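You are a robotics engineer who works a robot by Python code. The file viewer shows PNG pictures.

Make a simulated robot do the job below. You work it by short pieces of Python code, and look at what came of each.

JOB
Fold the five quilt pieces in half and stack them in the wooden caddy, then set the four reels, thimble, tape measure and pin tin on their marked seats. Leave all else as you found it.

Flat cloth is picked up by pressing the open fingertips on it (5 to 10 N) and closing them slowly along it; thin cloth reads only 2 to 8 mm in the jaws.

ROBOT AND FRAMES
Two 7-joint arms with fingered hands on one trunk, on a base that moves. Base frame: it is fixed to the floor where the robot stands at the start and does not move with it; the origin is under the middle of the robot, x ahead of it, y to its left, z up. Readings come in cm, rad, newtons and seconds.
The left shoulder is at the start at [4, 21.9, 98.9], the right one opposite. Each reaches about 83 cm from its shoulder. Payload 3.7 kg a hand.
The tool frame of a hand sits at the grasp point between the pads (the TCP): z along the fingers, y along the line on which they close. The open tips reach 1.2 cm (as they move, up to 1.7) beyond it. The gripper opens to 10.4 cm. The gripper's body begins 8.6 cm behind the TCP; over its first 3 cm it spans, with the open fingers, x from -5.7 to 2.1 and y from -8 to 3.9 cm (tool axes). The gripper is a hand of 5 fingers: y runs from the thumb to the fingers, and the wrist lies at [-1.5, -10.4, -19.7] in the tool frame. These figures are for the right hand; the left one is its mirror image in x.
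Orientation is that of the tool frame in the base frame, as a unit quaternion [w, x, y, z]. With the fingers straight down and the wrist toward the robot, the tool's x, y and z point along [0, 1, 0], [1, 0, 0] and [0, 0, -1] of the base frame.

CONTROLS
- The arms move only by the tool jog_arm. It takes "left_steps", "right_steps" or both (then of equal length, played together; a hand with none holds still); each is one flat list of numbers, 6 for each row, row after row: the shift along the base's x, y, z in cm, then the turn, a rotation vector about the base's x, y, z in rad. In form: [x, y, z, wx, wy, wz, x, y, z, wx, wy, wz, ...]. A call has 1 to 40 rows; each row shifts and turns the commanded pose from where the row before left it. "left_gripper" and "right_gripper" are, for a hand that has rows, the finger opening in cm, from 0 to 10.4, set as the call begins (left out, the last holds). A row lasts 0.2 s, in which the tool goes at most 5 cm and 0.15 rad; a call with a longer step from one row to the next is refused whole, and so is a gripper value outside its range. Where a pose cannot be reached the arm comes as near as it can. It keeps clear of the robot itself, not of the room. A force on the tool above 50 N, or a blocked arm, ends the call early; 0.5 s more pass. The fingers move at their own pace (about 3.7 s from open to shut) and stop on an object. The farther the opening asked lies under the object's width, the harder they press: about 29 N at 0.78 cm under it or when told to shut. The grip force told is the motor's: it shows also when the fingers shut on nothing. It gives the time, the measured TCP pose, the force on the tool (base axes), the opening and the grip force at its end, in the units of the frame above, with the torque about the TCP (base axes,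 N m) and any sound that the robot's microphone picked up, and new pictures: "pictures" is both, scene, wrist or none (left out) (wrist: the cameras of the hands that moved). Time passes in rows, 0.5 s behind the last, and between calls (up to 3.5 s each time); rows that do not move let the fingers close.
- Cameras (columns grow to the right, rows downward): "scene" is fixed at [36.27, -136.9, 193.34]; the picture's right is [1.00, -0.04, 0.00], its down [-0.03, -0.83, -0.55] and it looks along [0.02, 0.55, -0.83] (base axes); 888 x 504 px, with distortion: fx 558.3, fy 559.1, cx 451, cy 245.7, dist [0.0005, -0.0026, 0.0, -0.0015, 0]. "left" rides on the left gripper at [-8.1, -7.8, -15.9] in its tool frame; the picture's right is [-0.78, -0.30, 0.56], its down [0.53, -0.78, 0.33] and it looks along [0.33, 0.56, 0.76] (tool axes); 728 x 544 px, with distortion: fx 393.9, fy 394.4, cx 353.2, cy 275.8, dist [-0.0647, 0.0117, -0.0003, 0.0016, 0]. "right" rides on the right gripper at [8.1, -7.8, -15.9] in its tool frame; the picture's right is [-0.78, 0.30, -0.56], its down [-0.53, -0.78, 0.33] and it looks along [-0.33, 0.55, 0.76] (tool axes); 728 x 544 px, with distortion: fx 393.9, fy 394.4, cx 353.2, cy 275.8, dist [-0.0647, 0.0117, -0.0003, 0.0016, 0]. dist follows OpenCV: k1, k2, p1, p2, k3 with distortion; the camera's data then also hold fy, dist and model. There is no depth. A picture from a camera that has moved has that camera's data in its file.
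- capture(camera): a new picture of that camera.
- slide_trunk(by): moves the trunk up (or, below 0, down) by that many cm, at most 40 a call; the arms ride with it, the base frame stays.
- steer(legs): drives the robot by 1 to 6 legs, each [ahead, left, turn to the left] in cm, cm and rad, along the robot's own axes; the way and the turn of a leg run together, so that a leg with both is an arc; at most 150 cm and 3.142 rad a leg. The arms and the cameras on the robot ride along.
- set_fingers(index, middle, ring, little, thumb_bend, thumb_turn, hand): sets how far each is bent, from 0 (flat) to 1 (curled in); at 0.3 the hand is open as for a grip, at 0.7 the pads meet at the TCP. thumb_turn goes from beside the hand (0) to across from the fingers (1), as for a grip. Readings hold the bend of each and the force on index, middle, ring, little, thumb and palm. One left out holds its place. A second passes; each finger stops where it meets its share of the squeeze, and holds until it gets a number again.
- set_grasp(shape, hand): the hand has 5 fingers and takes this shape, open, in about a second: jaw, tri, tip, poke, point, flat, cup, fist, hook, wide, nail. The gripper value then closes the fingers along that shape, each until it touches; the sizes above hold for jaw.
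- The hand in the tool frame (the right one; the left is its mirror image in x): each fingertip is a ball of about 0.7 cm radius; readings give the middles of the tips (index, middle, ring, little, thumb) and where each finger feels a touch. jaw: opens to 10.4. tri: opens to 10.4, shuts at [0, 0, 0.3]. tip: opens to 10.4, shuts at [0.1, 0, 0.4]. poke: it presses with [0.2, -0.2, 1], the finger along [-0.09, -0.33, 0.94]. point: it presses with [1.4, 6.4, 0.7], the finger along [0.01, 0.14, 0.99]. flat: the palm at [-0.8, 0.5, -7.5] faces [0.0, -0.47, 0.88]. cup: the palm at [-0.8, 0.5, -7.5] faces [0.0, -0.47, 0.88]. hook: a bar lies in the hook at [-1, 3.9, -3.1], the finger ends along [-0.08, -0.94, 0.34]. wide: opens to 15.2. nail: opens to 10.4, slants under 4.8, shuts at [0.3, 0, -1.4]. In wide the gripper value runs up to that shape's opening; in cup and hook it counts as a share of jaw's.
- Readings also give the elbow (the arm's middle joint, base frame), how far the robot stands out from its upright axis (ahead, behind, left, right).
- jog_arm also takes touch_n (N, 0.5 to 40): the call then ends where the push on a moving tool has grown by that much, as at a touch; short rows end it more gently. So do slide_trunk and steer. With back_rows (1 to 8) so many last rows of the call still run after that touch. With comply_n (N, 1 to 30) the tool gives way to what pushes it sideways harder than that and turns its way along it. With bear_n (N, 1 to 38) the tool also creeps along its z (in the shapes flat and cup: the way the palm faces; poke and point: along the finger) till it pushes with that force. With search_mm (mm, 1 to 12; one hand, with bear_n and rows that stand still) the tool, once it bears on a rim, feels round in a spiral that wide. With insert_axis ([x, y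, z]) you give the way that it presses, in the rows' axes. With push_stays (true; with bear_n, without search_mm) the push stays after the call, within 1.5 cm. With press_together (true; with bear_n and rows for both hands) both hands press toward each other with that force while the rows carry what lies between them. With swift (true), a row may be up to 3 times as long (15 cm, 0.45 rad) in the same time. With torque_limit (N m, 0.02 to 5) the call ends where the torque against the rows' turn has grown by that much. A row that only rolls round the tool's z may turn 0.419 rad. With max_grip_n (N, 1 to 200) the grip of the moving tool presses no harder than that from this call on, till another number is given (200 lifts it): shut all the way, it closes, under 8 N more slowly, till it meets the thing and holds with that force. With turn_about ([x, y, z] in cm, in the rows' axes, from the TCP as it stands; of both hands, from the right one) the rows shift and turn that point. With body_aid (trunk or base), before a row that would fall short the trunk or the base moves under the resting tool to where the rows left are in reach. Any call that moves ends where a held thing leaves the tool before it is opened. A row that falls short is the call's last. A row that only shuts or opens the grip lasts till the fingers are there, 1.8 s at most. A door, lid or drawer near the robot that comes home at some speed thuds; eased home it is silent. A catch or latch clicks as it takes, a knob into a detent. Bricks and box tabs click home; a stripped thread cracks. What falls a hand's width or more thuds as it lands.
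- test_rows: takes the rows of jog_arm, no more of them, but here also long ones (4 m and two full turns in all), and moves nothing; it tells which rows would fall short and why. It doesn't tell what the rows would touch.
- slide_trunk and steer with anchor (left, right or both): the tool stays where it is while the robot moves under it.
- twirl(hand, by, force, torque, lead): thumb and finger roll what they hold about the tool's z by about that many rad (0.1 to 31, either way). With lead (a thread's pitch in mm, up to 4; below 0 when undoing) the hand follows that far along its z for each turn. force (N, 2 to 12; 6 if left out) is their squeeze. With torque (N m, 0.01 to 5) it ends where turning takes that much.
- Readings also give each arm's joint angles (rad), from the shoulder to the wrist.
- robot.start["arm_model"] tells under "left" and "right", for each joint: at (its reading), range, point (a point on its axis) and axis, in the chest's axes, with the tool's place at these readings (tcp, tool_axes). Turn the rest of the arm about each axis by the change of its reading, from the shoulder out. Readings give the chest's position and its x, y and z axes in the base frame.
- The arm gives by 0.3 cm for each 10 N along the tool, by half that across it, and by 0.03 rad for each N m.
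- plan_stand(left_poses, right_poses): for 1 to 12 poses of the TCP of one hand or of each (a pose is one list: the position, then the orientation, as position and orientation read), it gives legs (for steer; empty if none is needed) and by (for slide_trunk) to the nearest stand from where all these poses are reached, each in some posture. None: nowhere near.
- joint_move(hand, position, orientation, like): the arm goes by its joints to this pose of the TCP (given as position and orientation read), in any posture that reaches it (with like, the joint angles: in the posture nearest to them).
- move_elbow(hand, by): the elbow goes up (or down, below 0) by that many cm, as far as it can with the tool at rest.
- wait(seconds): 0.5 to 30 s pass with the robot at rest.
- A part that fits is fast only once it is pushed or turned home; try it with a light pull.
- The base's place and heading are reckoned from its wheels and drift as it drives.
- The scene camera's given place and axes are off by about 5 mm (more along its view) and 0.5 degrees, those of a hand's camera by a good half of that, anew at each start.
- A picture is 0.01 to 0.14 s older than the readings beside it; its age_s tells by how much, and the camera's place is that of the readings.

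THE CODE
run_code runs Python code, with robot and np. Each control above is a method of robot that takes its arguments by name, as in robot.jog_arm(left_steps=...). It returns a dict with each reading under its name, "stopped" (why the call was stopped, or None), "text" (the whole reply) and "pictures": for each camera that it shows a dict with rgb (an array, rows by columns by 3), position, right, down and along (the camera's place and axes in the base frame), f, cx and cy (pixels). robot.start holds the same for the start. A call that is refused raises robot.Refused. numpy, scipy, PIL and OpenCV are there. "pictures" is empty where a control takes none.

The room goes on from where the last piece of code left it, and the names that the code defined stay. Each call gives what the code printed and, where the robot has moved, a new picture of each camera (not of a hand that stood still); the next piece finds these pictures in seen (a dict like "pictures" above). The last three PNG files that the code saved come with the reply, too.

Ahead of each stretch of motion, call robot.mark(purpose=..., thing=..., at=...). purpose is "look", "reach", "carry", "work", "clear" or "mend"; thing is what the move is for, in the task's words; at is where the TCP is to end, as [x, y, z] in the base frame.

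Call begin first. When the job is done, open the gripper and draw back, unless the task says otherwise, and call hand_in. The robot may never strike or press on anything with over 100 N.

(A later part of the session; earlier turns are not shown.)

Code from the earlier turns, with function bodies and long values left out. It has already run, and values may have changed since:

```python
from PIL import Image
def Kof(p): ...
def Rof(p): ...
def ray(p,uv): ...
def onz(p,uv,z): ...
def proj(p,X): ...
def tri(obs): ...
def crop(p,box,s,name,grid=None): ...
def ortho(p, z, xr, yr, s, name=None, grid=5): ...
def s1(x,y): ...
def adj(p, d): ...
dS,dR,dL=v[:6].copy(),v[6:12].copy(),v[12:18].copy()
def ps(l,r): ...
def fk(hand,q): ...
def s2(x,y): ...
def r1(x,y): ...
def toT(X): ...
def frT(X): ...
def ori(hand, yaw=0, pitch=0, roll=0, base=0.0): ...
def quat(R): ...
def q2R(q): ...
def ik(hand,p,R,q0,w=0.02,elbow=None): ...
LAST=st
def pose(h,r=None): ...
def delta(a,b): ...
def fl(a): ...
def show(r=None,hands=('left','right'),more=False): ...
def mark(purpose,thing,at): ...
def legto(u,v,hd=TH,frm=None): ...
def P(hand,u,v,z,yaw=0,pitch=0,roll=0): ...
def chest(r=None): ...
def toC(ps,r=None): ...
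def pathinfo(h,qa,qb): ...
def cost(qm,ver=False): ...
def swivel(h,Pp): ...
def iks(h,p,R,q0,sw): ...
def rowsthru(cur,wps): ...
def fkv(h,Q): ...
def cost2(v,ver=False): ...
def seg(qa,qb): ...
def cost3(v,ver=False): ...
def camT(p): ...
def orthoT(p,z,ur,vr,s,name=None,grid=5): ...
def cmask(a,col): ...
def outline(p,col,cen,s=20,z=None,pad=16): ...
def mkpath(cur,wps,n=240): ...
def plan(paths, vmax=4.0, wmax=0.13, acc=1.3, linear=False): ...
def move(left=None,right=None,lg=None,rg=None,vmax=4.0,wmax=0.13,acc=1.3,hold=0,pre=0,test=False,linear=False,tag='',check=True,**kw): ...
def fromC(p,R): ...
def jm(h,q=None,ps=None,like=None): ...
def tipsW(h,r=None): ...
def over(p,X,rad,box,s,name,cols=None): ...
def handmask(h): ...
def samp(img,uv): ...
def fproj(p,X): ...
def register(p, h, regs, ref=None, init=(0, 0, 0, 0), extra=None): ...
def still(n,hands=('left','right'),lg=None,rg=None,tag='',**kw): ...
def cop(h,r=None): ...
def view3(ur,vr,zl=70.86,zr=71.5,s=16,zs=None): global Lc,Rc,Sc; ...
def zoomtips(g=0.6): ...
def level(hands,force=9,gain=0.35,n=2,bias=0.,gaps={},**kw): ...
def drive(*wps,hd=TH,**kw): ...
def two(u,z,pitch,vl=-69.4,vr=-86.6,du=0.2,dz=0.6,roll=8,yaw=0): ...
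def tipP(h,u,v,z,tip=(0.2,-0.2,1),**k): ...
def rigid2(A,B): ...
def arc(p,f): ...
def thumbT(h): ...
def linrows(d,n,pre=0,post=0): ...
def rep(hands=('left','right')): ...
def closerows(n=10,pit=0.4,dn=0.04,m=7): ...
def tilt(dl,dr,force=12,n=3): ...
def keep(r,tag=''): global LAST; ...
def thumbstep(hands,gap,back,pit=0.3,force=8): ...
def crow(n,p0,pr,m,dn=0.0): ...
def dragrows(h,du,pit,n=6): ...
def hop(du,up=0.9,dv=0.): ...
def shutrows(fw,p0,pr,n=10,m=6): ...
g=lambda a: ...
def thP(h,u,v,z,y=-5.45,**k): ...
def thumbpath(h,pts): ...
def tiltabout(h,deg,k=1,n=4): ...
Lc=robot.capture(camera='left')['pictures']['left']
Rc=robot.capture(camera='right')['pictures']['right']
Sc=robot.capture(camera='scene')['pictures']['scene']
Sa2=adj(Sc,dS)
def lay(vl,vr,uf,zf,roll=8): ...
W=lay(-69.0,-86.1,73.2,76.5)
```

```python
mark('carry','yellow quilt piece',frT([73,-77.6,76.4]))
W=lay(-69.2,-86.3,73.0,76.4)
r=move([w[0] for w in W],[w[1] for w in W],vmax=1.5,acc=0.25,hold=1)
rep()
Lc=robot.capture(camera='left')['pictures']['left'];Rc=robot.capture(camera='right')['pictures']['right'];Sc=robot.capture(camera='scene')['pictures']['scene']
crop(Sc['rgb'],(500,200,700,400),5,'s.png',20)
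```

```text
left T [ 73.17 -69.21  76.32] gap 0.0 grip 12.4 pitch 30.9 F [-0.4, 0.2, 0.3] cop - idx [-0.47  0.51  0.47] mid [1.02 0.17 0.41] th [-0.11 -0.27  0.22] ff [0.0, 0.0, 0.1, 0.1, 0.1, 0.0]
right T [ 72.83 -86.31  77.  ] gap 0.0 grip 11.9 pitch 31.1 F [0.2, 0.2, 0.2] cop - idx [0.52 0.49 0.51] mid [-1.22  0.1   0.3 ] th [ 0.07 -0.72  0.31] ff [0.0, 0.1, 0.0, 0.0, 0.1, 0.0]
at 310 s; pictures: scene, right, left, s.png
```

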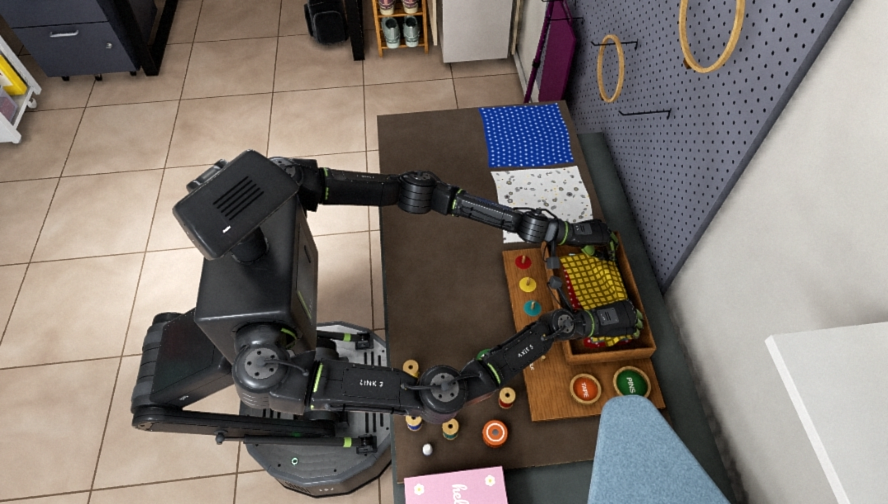

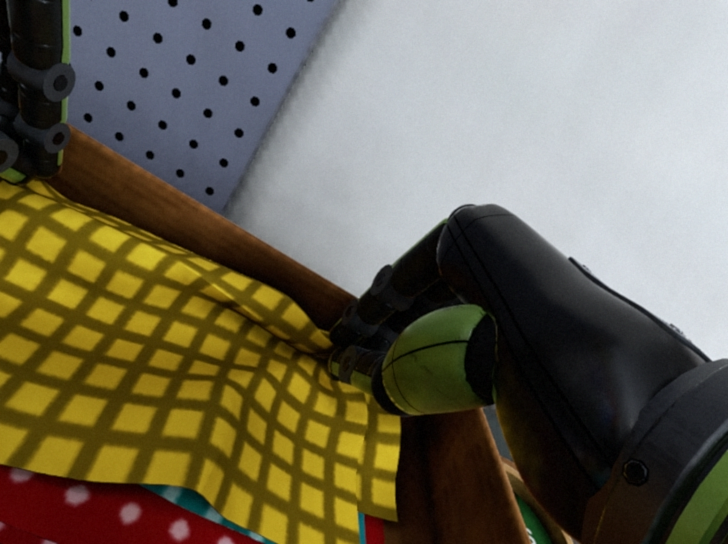

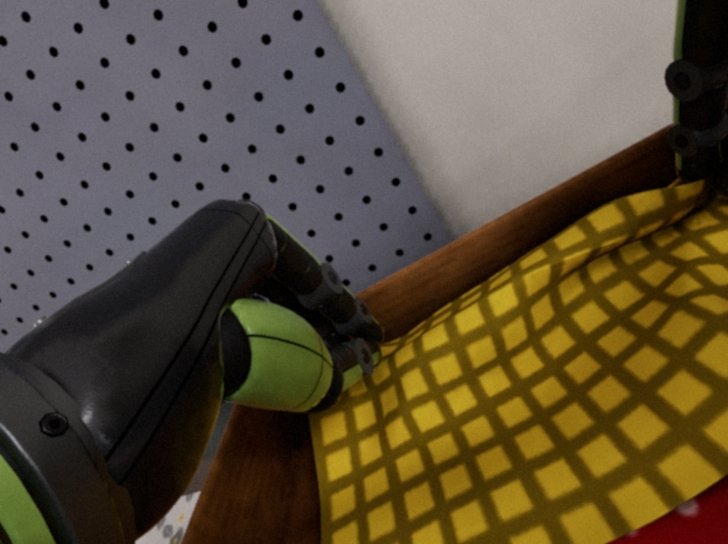

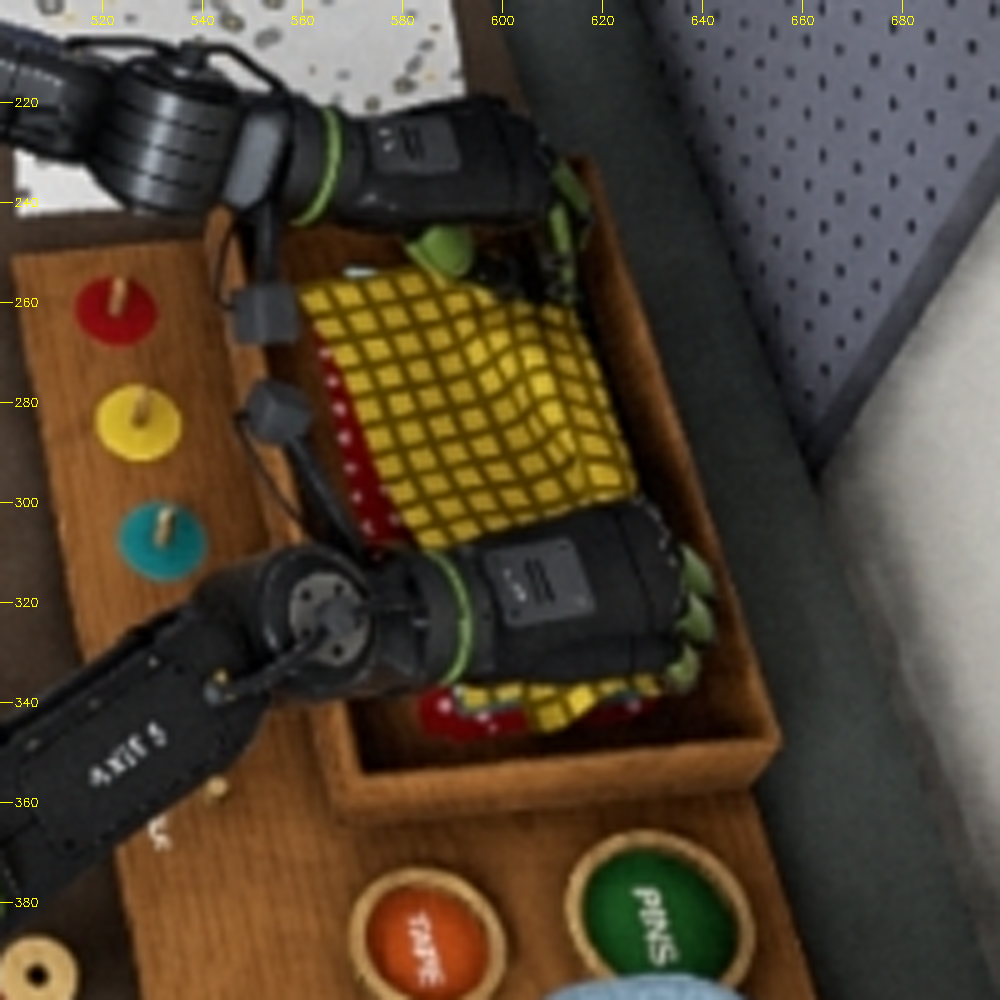

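```python
a=orthoT(Lc,73.2,(56,80),(-95,-61),26,grid=2);b=orthoT(Rc,73.8,(56,80),(-95,-61),26,grid=2)
Image.fromarray(g(np.hstack([a,b]))).save('o1.png')
Image.fromarray(g(np.hstack([Lc['rgb'],Rc['rgb']]))).save('lr.png')
Image.fromarray(g(orthoT(adj(Sc,dS),73.3,(56,80),(-95,-61),30,grid=2))).save('s.png')
```

```text
at 310 s; pictures: o1.png, lr.png, s.png
```

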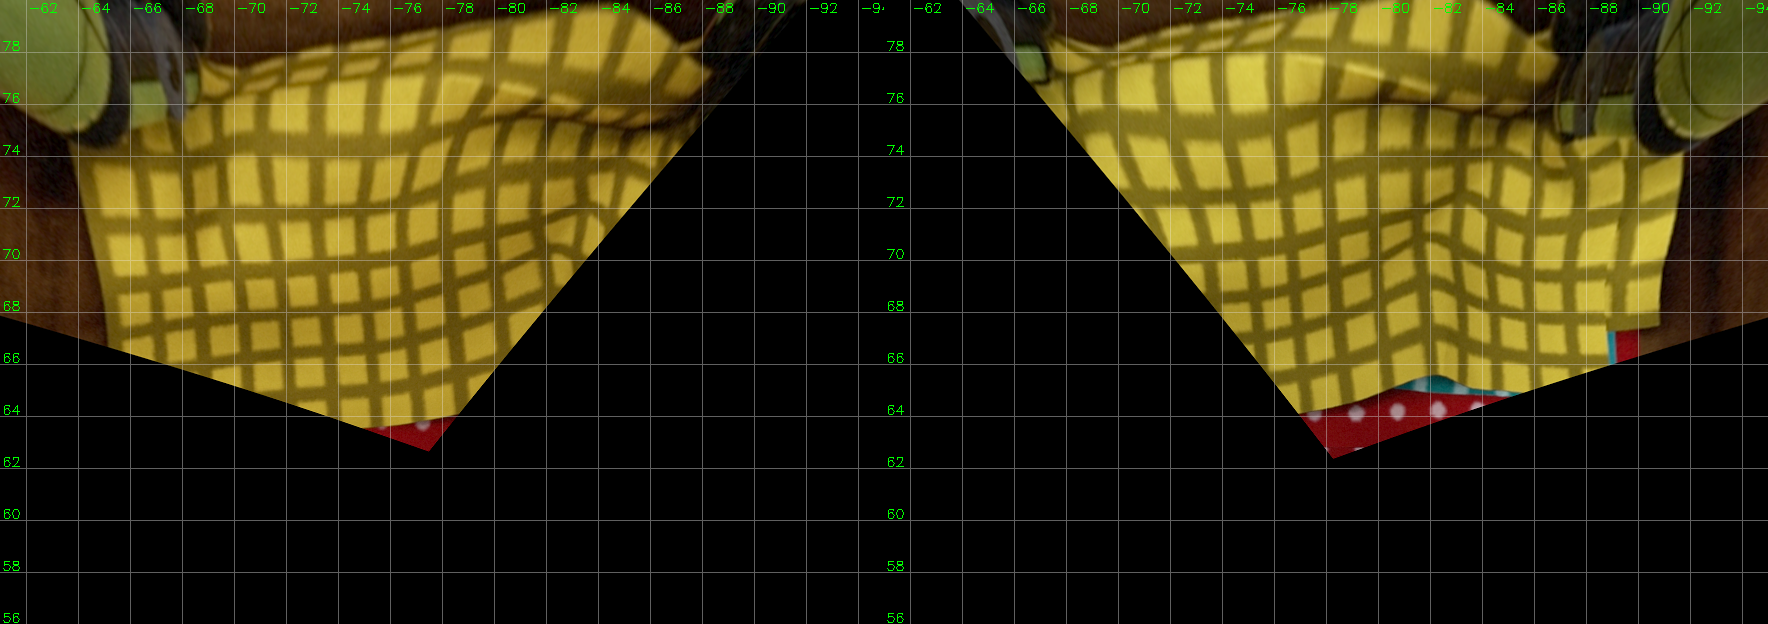

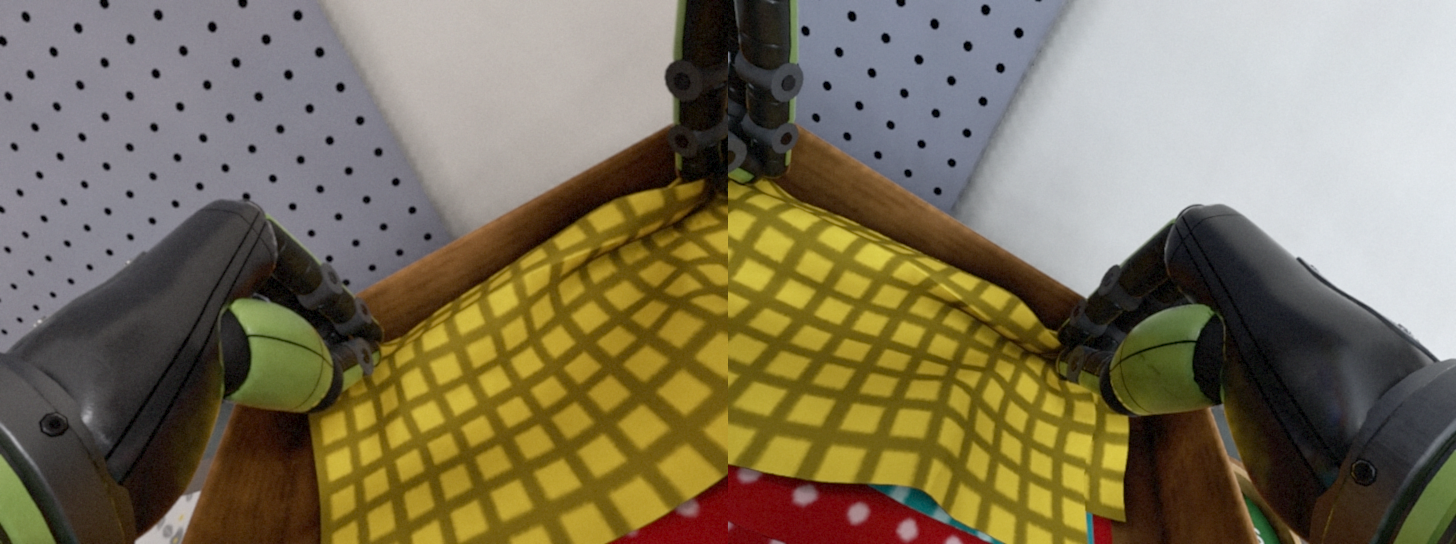

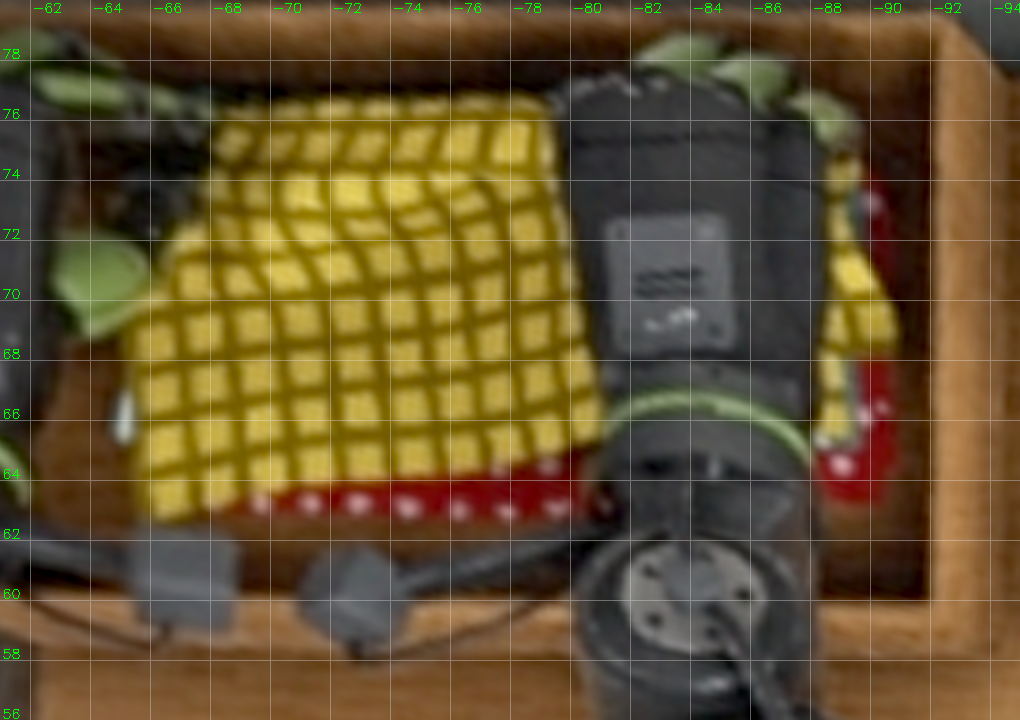

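```python
mark('mend','yellow quilt piece',frT([60,-77.7,86.3]))
vl,vr=-69.1,-86.4
W=[two(70.8,80.5,27,vl,vr),two(67.5,85.5,22,vl,vr),two(63.5,87.4,17,vl,vr),two(60.0,86.3,13,vl,vr)]
r=move([w[0] for w in W],[w[1] for w in W],vmax=1.5,acc=0.3,hold=2)
rep()
Lc=robot.capture(camera='left')['pictures']['left'];Rc=robot.capture(camera='right')['pictures']['right'];Sc=robot.capture(camera='scene')['pictures']['scene']
crop(Sc['rgb'],(480,180,680,380),5,'s.png',20)
```

```text
left T [ 60.23 -69.1   86.38] gap 0.0 grip 12.2 pitch 13.2 F [0.1, 0.3, -0.1] cop - idx [-0.47  0.51  0.47] mid [1.02 0.17 0.41] th [-0.11 -0.27  0.22] ff [0.0, 0.0, 0.1, 0.0, 0.0, 0.0]
right T [ 59.77 -86.36  86.88] gap 0.0 grip 12.4 pitch 12.9 F [0.1, 0.6, -0.5] cop - idx [0.52 0.49 0.51] mid [-1.12  0.18  0.33] th [ 0.07 -0.72  0.31] ff [0.0, 0.1, 0.0, 0.1, 0.0, 0.1]
at 314 s; pictures: scene, right, left, s.png
```

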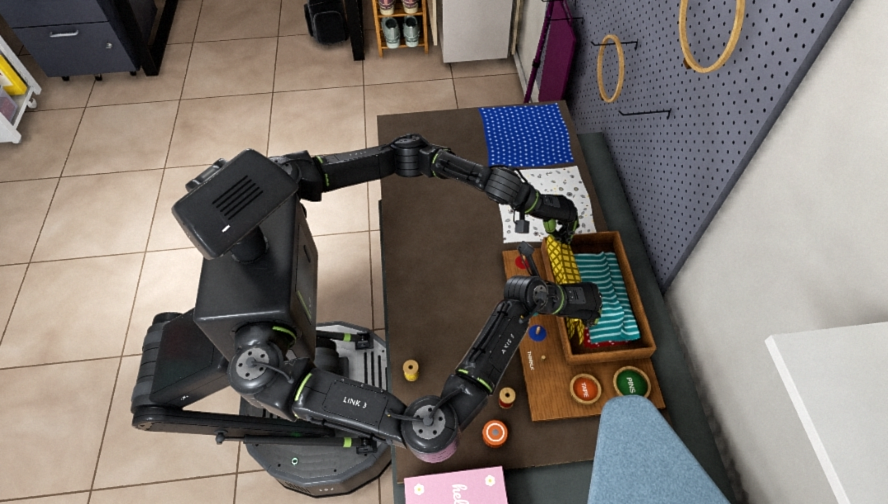

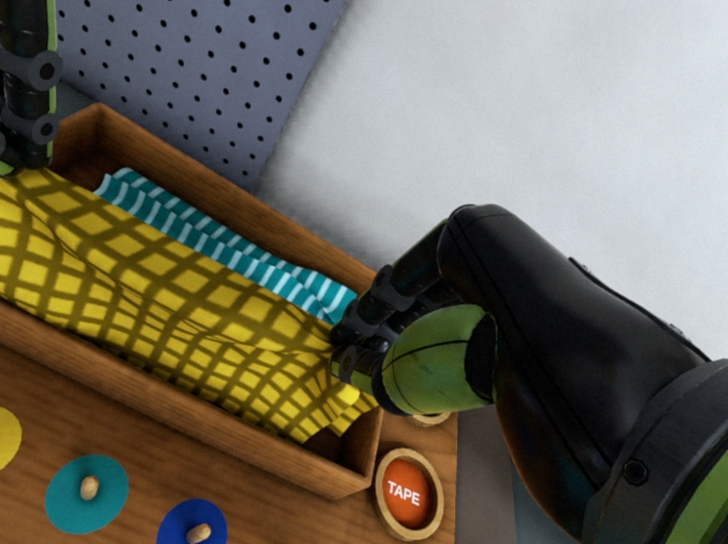

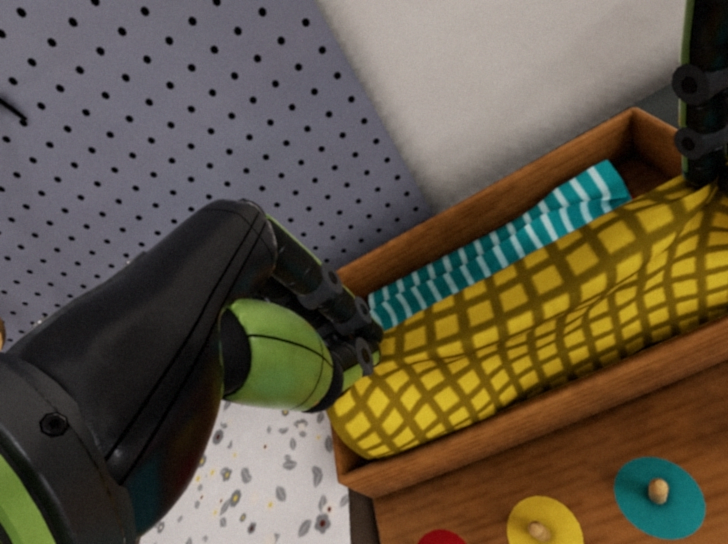

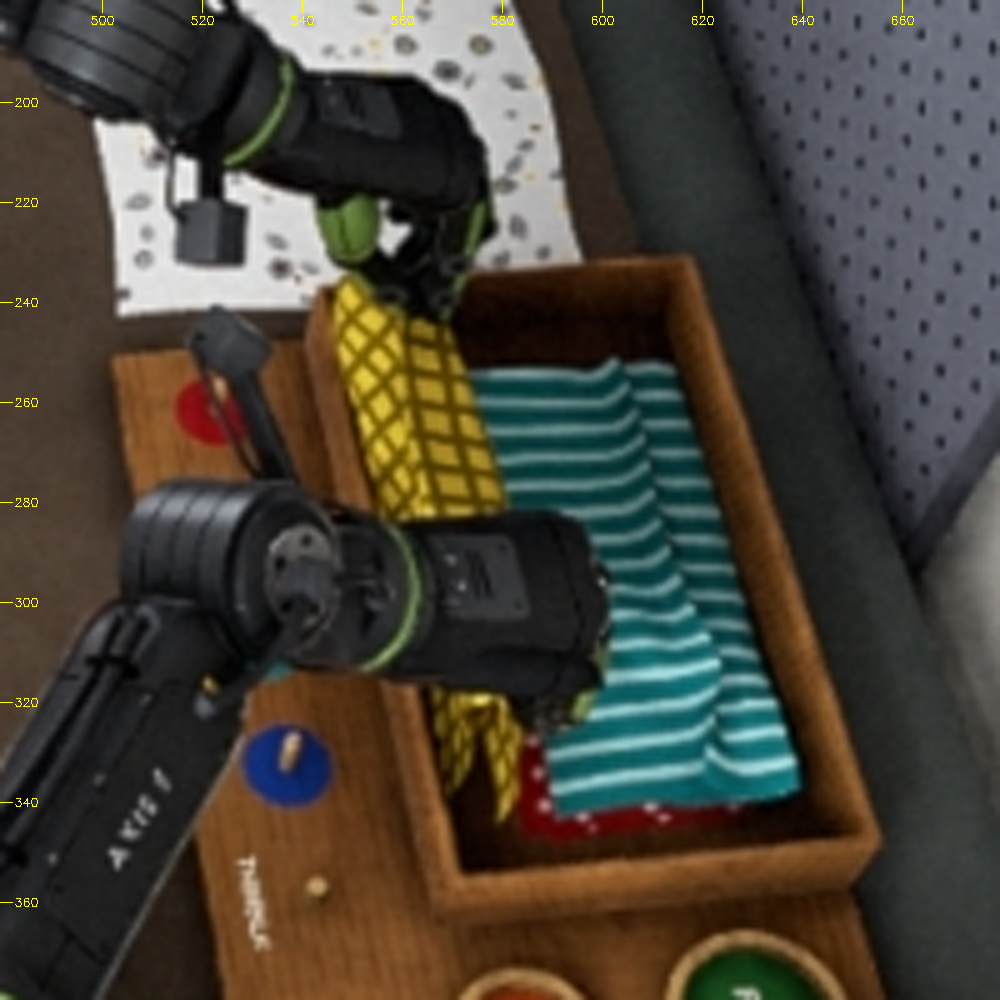

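```python
Sa2=adj(Sc,dS)
for nm,obs in [('far-right',[(Rc,(340,435)),(Sa2,(580,344))]),('near-right',[(Rc,(301,444)),(Sa2,(569,339))])]:
    X,res=tri(obs);print(nm,toT(X),res)
```

```text
far-right [ 60.98 -91.2   76.77] [0.33 0.33]
near-right [ 59.49 -89.06  75.45] [0.01 0.01]
at 314 s; pictures: none, as the robot has not moved
```

```python
mark('carry','yellow quilt piece',frT([73,-77.7,76.4]))
W=[two(60.4,84.7,14,vl,vr),two(61.4,83.2,16,vl,vr),two(64.6,80.9,21,vl,vr),two(69,78.3,28,vl,vr),two(73.2,76.4,33,vl,vr)]
r=move([w[0] for w in W],[w[1] for w in W],vmax=1.2,acc=0.3,hold=1)
rep()
Lc=robot.capture(camera='left')['pictures']['left'];Rc=robot.capture(camera='right')['pictures']['right'];Sc=robot.capture(camera='scene')['pictures']['scene']
Image.fromarray(g(orthoT(adj(Sc,dS),73.3,(56,80),(-95,-61),30,grid=2))).save('s.png')
a=orthoT(Lc,73.2,(56,80),(-95,-61),26,grid=2);b=orthoT(Rc,73.8,(56,80),(-95,-61),26,grid=2)
Image.fromarray(g(np.hstack([a,b]))).save('o1.png')
```

```text
left T [ 73.37 -69.16  76.39] gap 0.0 grip 12.4 pitch 30.6 F [-0.1, 0.0, 0.0] cop - idx [-0.47  0.51  0.47] mid [1.02 0.17 0.41] th [-0.11 -0.27  0.22] ff [0.1, 0.0, 0.0, 0.0, 0.1, 0.0]
right T [ 72.99 -86.37  77.02] gap 0.0 grip 12.0 pitch 30.6 F [0.0, 0.0, 0.2] cop - idx [0.52 0.49 0.51] mid [-1.26  0.07  0.26] th [ 0.07 -0.72  0.31] ff [0.0, 0.0, 0.1, 0.1, 0.0, 0.1]
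at 318 s; pictures: scene, right, left, s.png, o1.png
```

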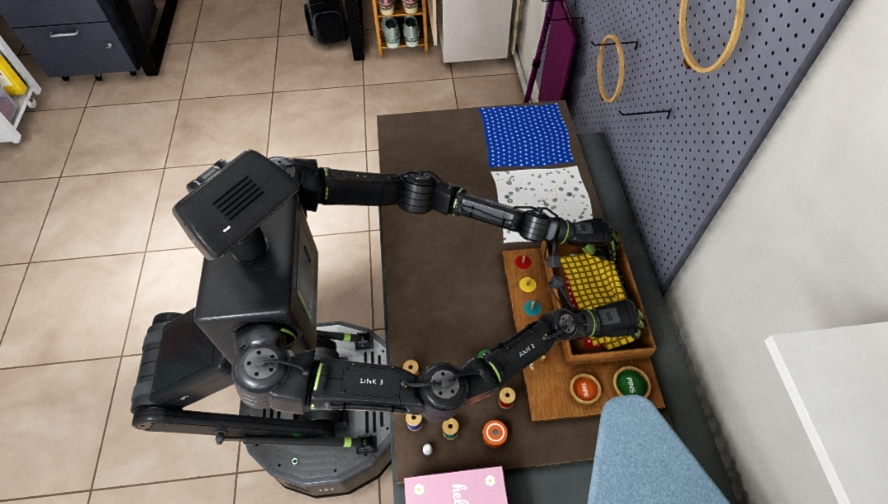

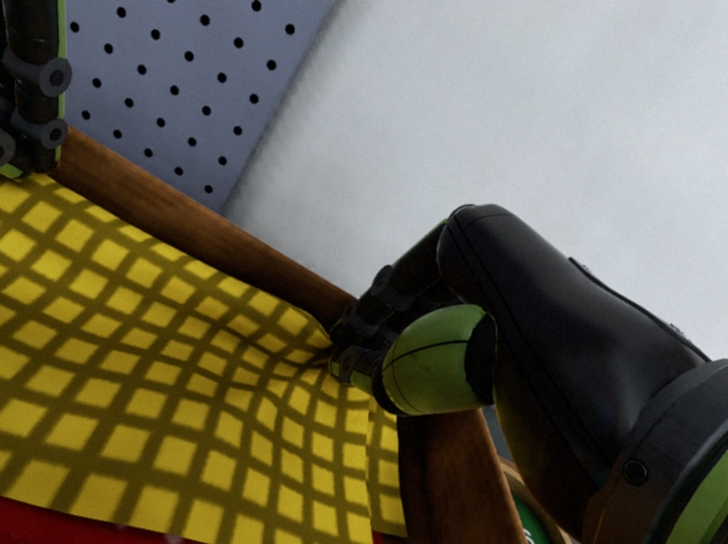

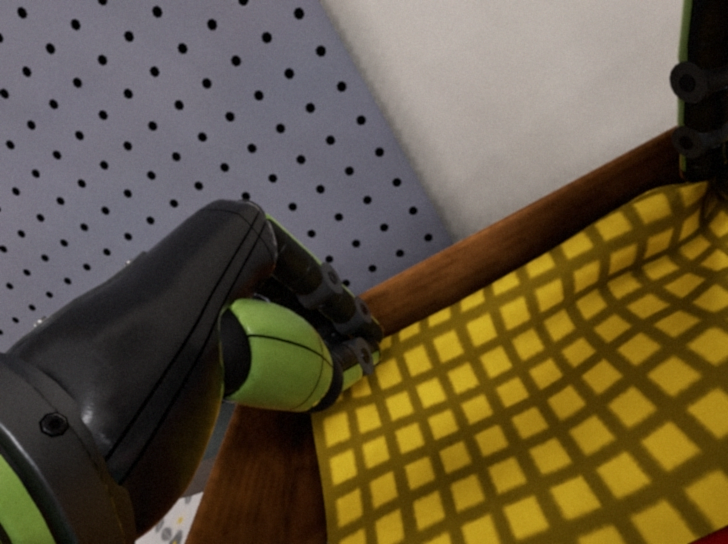

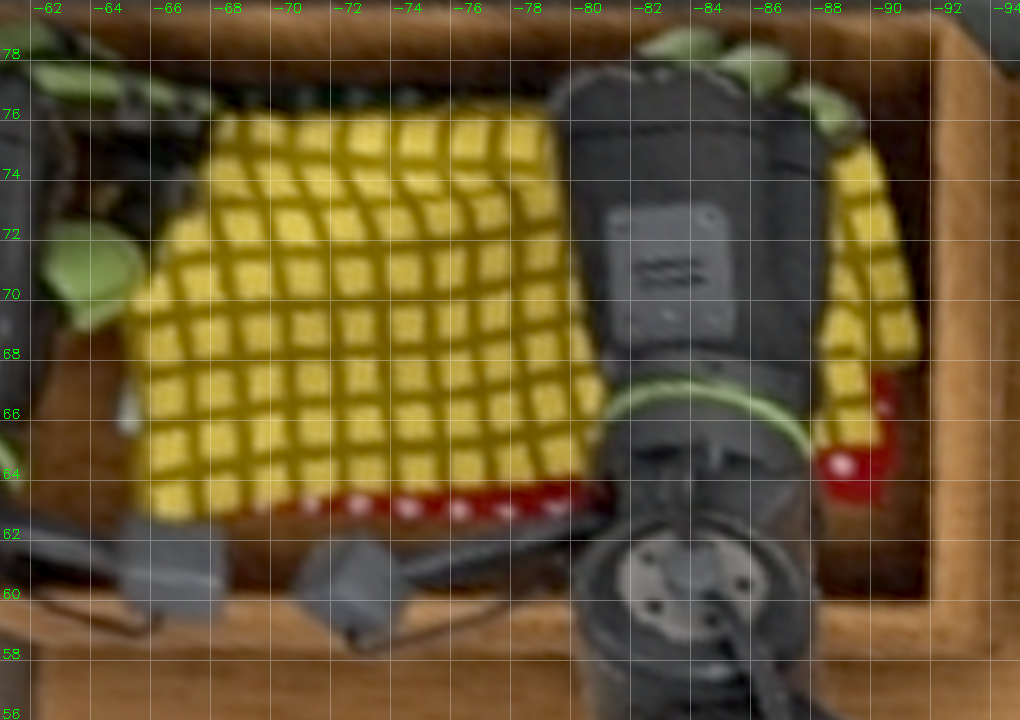

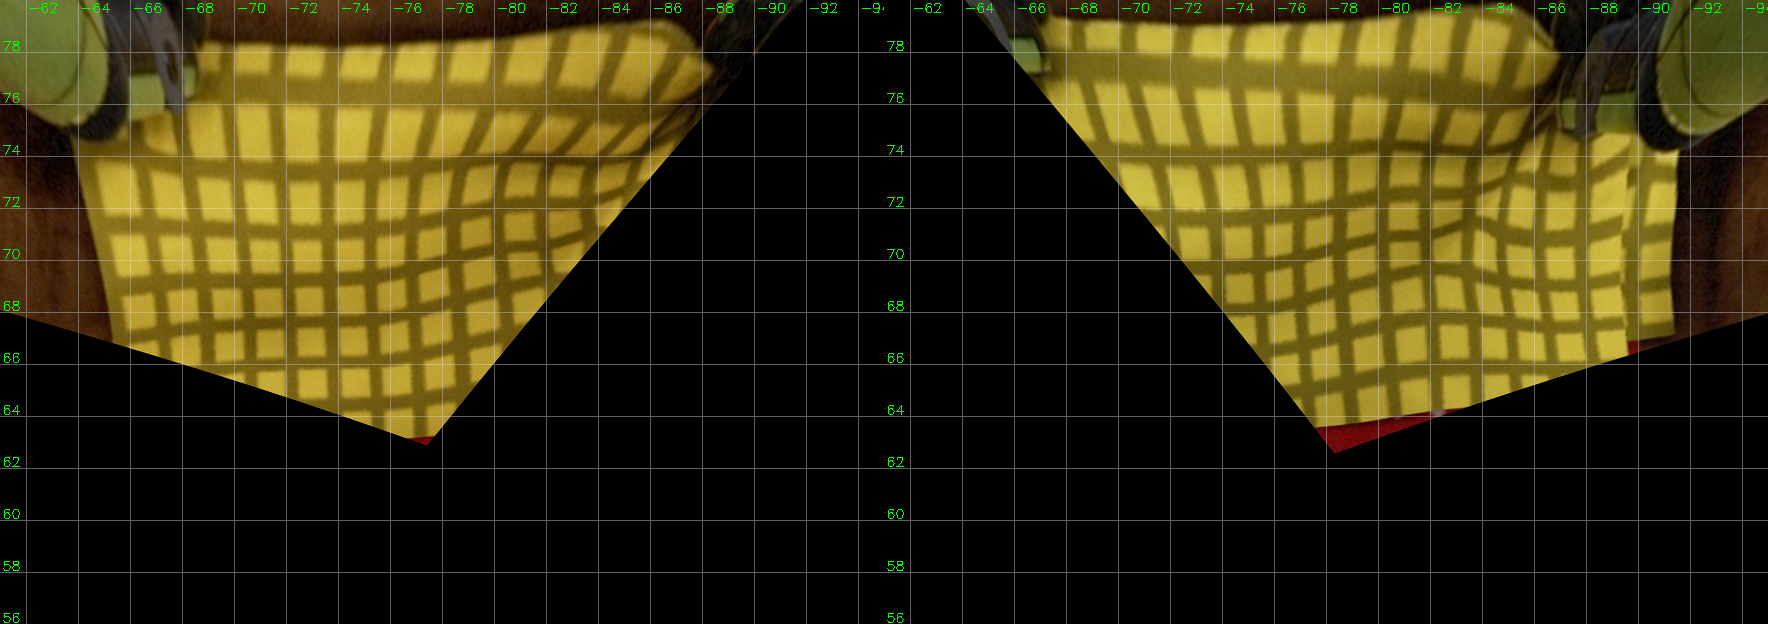

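```python
mark('clear','yellow quilt piece',frT([73.8,-77.7,77]))
rows=np.zeros((6,6));rows[:4,:3]=frT([0.2,0,0]);rows[:4,2]=0.08;rows[:4,3:]=frT([0,-np.radians(0.8),0])
r=keep(robot.jog_arm(left_steps=fl(rows),right_steps=fl(rows),left_gripper=1.8,right_gripper=1.8))
rep()
Lc=robot.capture(camera='left')['pictures']['left'];Rc=robot.capture(camera='right')['pictures']['right'];Sc=robot.capture(camera='scene')['pictures']['scene']
Image.fromarray(g(orthoT(adj(Sc,dS),73.3,(56,80),(-95,-61),30,grid=2))).save('s.png')
```

```text
left T [ 74.25 -69.14  76.68] gap 1.68 grip 0.1 pitch 33.3 F [0.0, 0.0, 0.0] cop - idx [-0.54  1.6   0.39] mid [1.16 1.64 0.39] th [-0.05 -1.72  0.31] ff [0.0, 0.0, 0.1, 0.1, 0.1, 0.0]
right T [ 73.84 -86.41  77.35] gap 1.76 grip 0.1 pitch 33.3 F [-0.2, -0.1, 0.0] cop - idx [0.64 1.62 0.52] mid [-1.08  1.65  0.42] th [-0.01 -1.71  0.22] ff [0.0, 0.0, 0.1, 0.0, 0.0, 0.1]
at 320 s; pictures: scene, right, left, s.png
```

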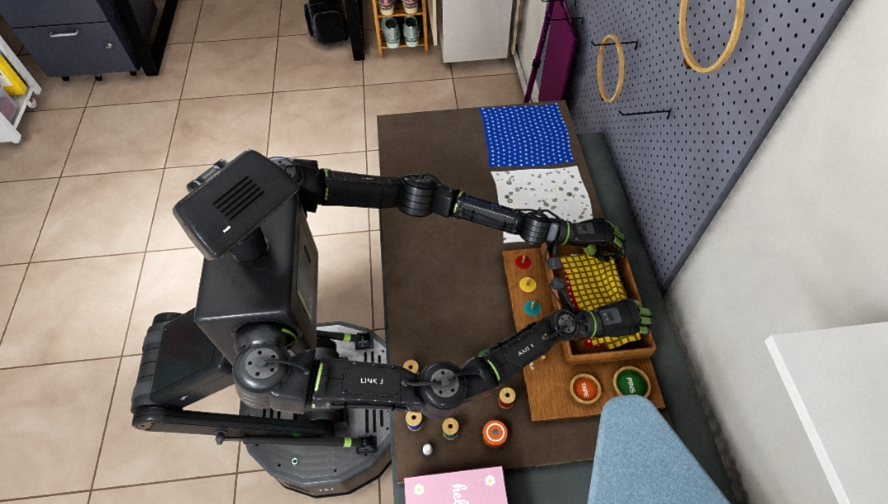

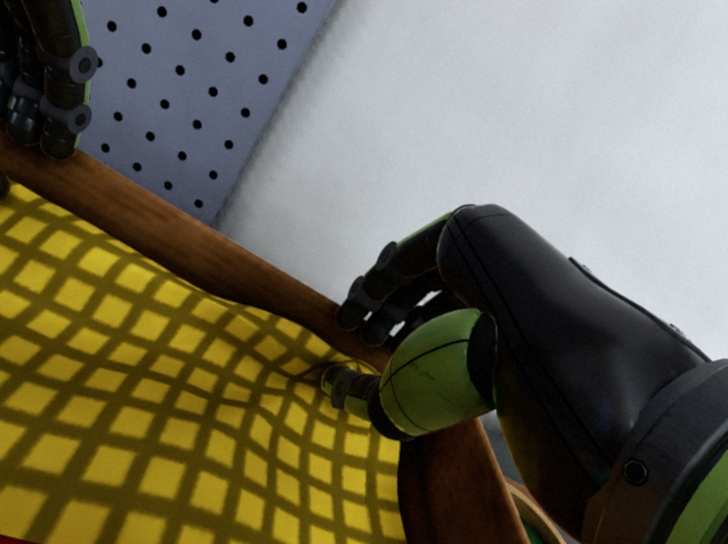

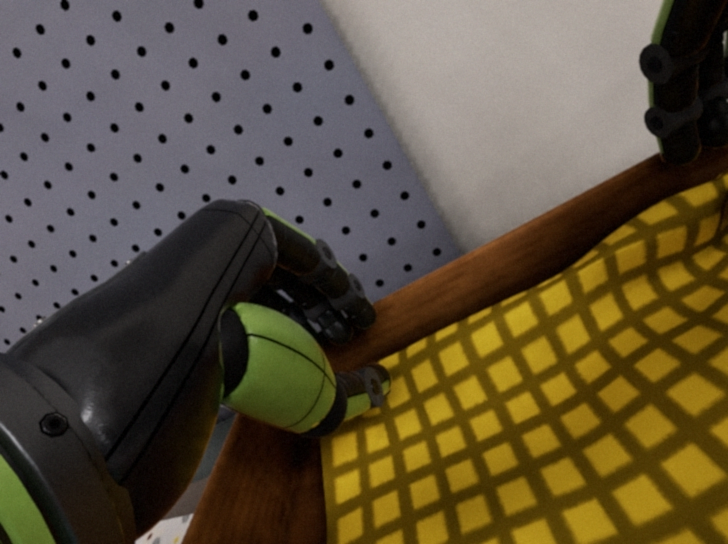

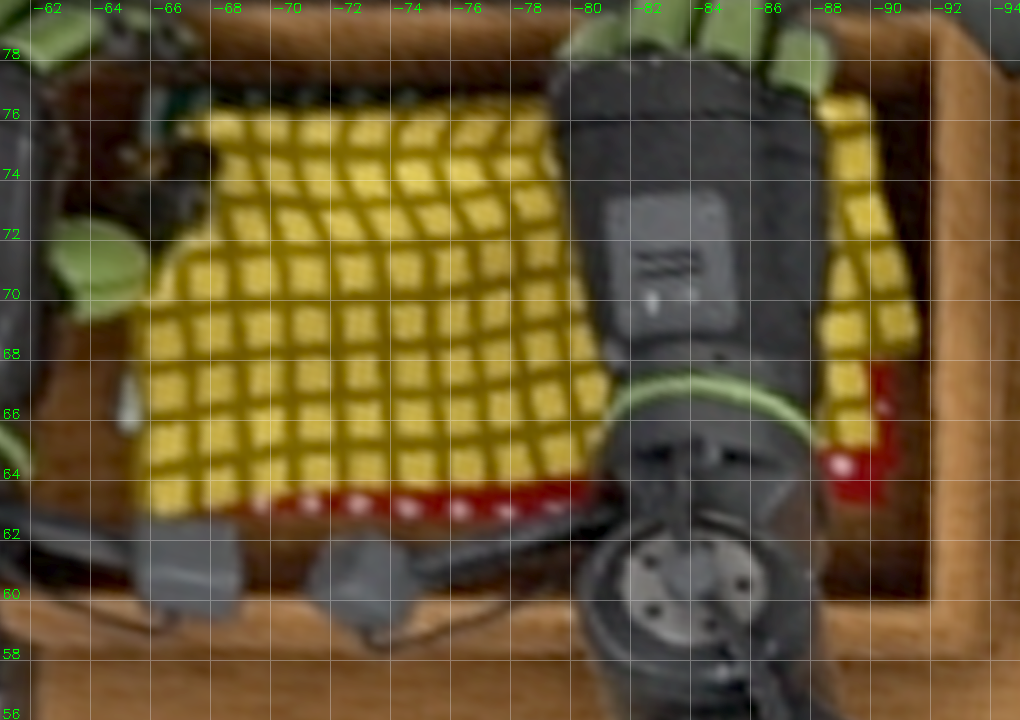

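```python
mark('clear','yellow quilt piece',frT([60,-72,88]))
W=[two(73.6,79.5,31,vl,vr),two(69,85,22,vl+1.5,vr+1.5),two(60,88,8,vl+8,vr+8)]
r=move([w[0] for w in W],[w[1] for w in W],vmax=3,acc=0.8,hold=1)
rep()
Lc=robot.capture(camera='left')['pictures']['left'];Rc=robot.capture(camera='right')['pictures']['right'];Sc=robot.capture(camera='scene')['pictures']['scene']
Image.fromarray(g(orthoT(adj(Sc,dS),73.3,(56,80),(-95,-61),30,grid=2))).save('s.png')
a=orthoT(Lc,73.2,(56,80),(-95,-61),26,grid=2);b=orthoT(Rc,73.8,(56,80),(-95,-61),26,grid=2)
Image.fromarray(g(np.hstack([a,b]))).save('o1.png')
```

```text
left T [ 60.12 -61.08  88.02] gap 1.68 grip 0.0 pitch 7.8 F [0.0, 0.2, 0.4] cop - idx [-0.54  1.6   0.39] mid [1.16 1.64 0.39] th [-0.05 -1.72  0.31] ff [0.0, 0.0, 0.2, 0.0, 0.1, 0.0]
right T [ 59.82 -78.4   88.6 ] gap 1.76 grip 0.2 pitch 8.2 F [0.2, 0.5, -0.1] cop - idx [0.64 1.62 0.52] mid [-1.08  1.65  0.42] th [-0.01 -1.71  0.22] ff [0.0, 0.1, 0.0, 0.0, 0.1, 0.1]
at 323 s; pictures: scene, right, left, s.png, o1.png
```

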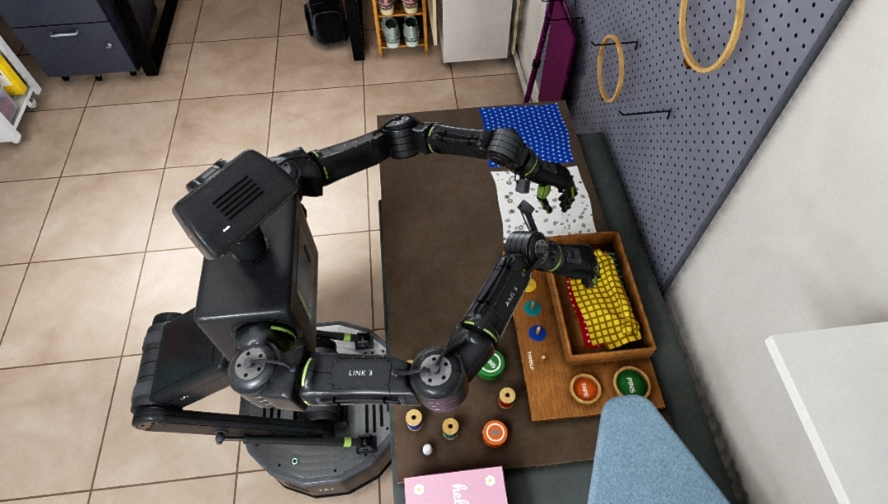

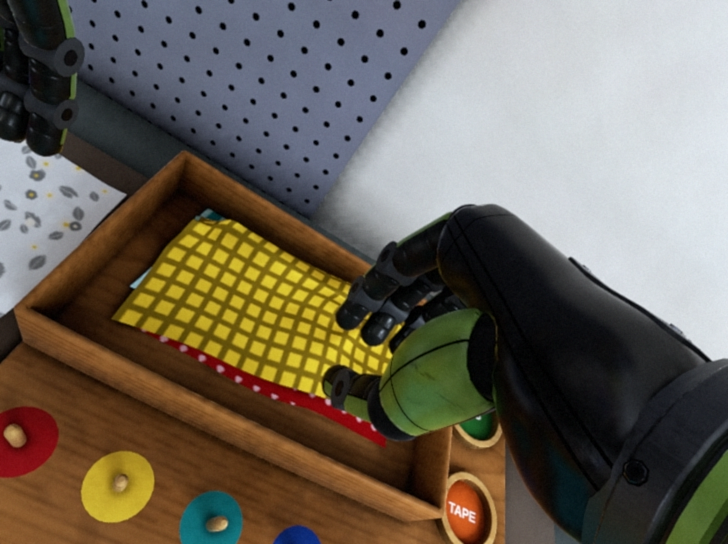

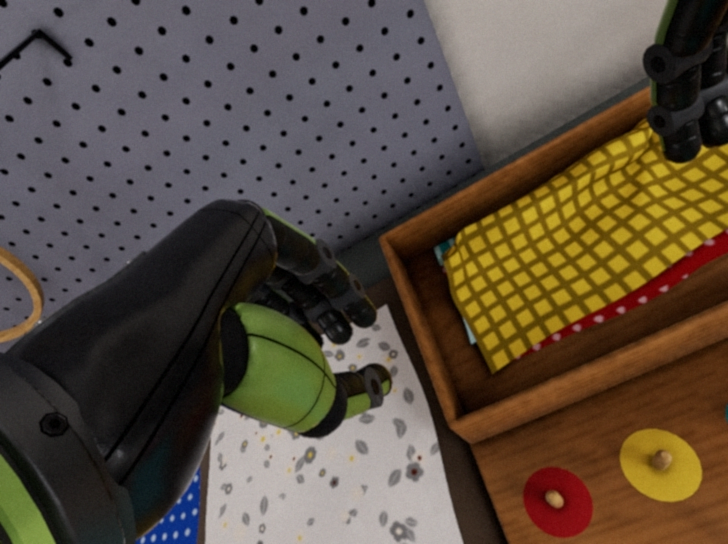

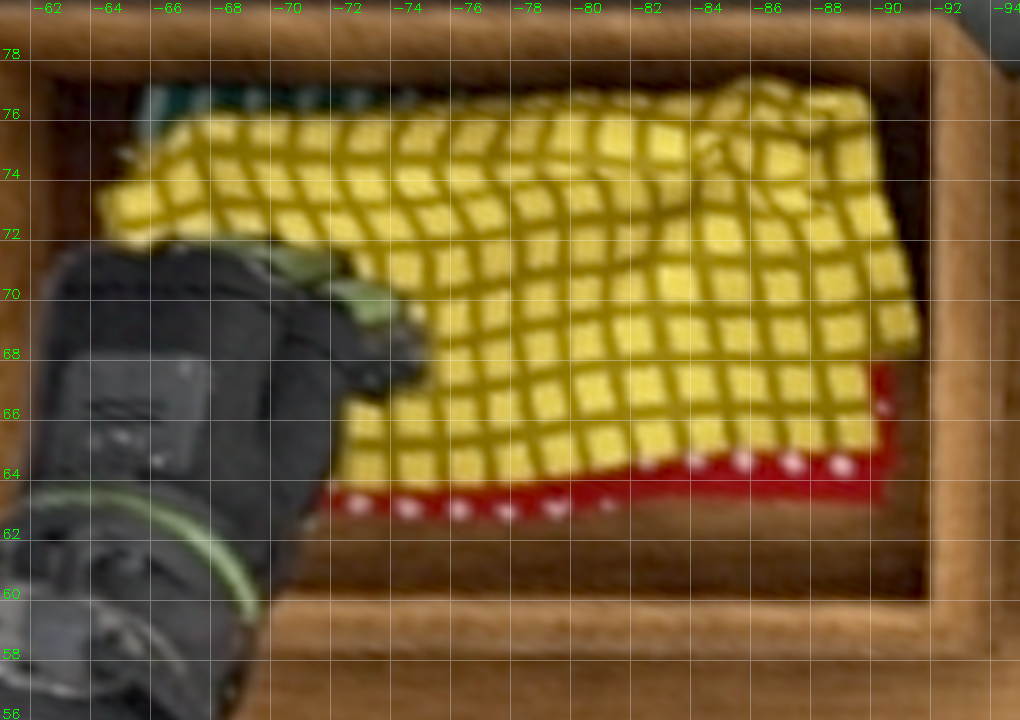

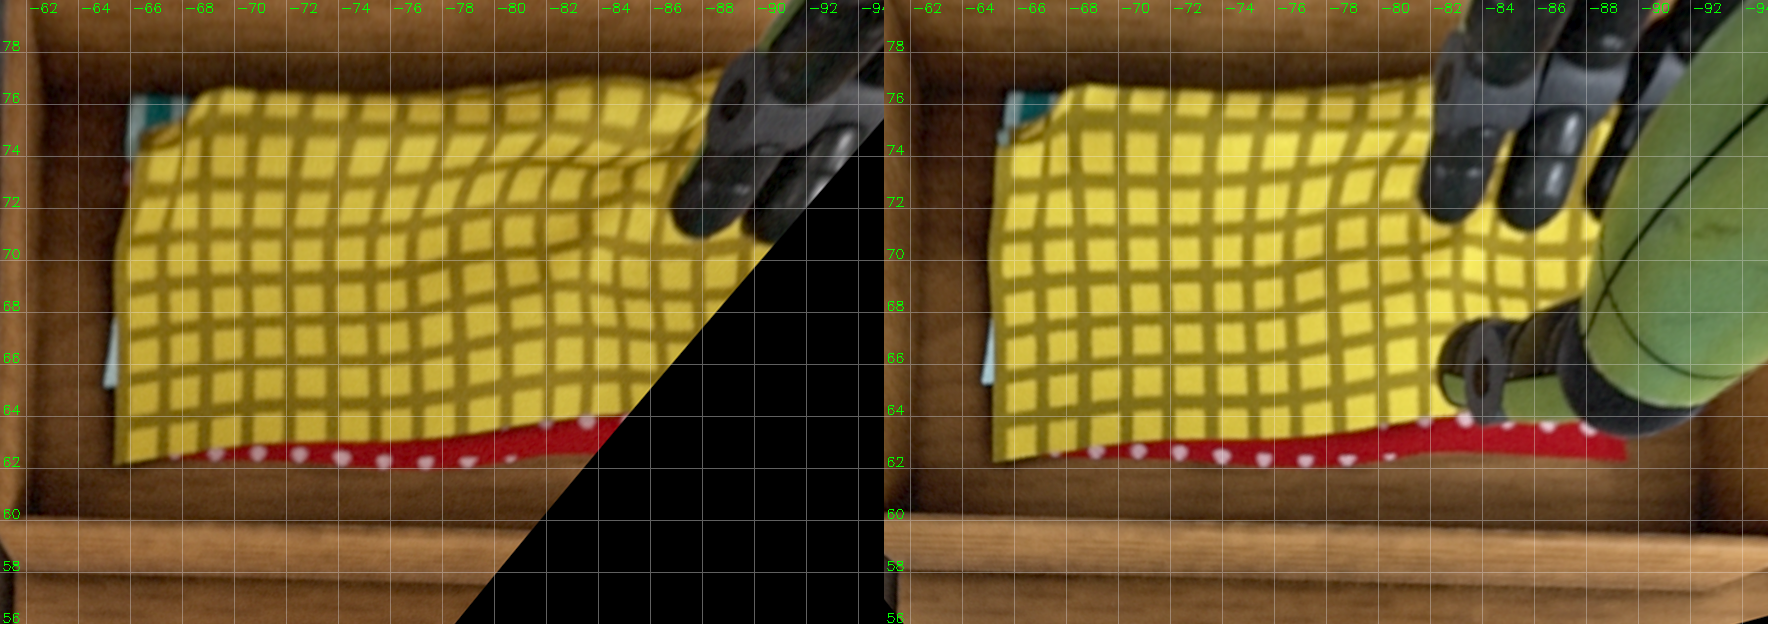

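```python
mark('mend','yellow quilt piece',frT([73.5,-87,77.5]))
k=dict(y=-1.7,roll=3,pitch=33)
WR=[thP('right',66.5,-84.5,82,y=-1.7,roll=5,pitch=24),thP('right',69.7,-86.7,77.0,**k),thP('right',70.1,-86.8,75.1,**k)]
r=move(right=WR,vmax=2.5,acc=0.6);rep(['right']);print(thumbT('right'))
Rc=robot.capture(camera='right')['pictures']['right'];Sc=robot.capture(camera='scene')['pictures']['scene']
Image.fromarray(g(orthoT(adj(Sc,dS),73.3,(56,80),(-95,-61),30,grid=2))).save('s.png')
```

```text
right T [ 71.35 -86.79  76.16] gap 1.76 grip 0.0 pitch 30.9 F [0.2, 0.3, -0.3] cop - idx [0.64 1.62 0.52] mid [-1.08  1.65  0.42] th [-0.01 -1.71  0.22] ff [0.0, 0.0, 0.1, 0.0, 0.0, 0.0]
[ 70.03 -86.79  75.05]
at 326 s; pictures: scene, right, s.png
```

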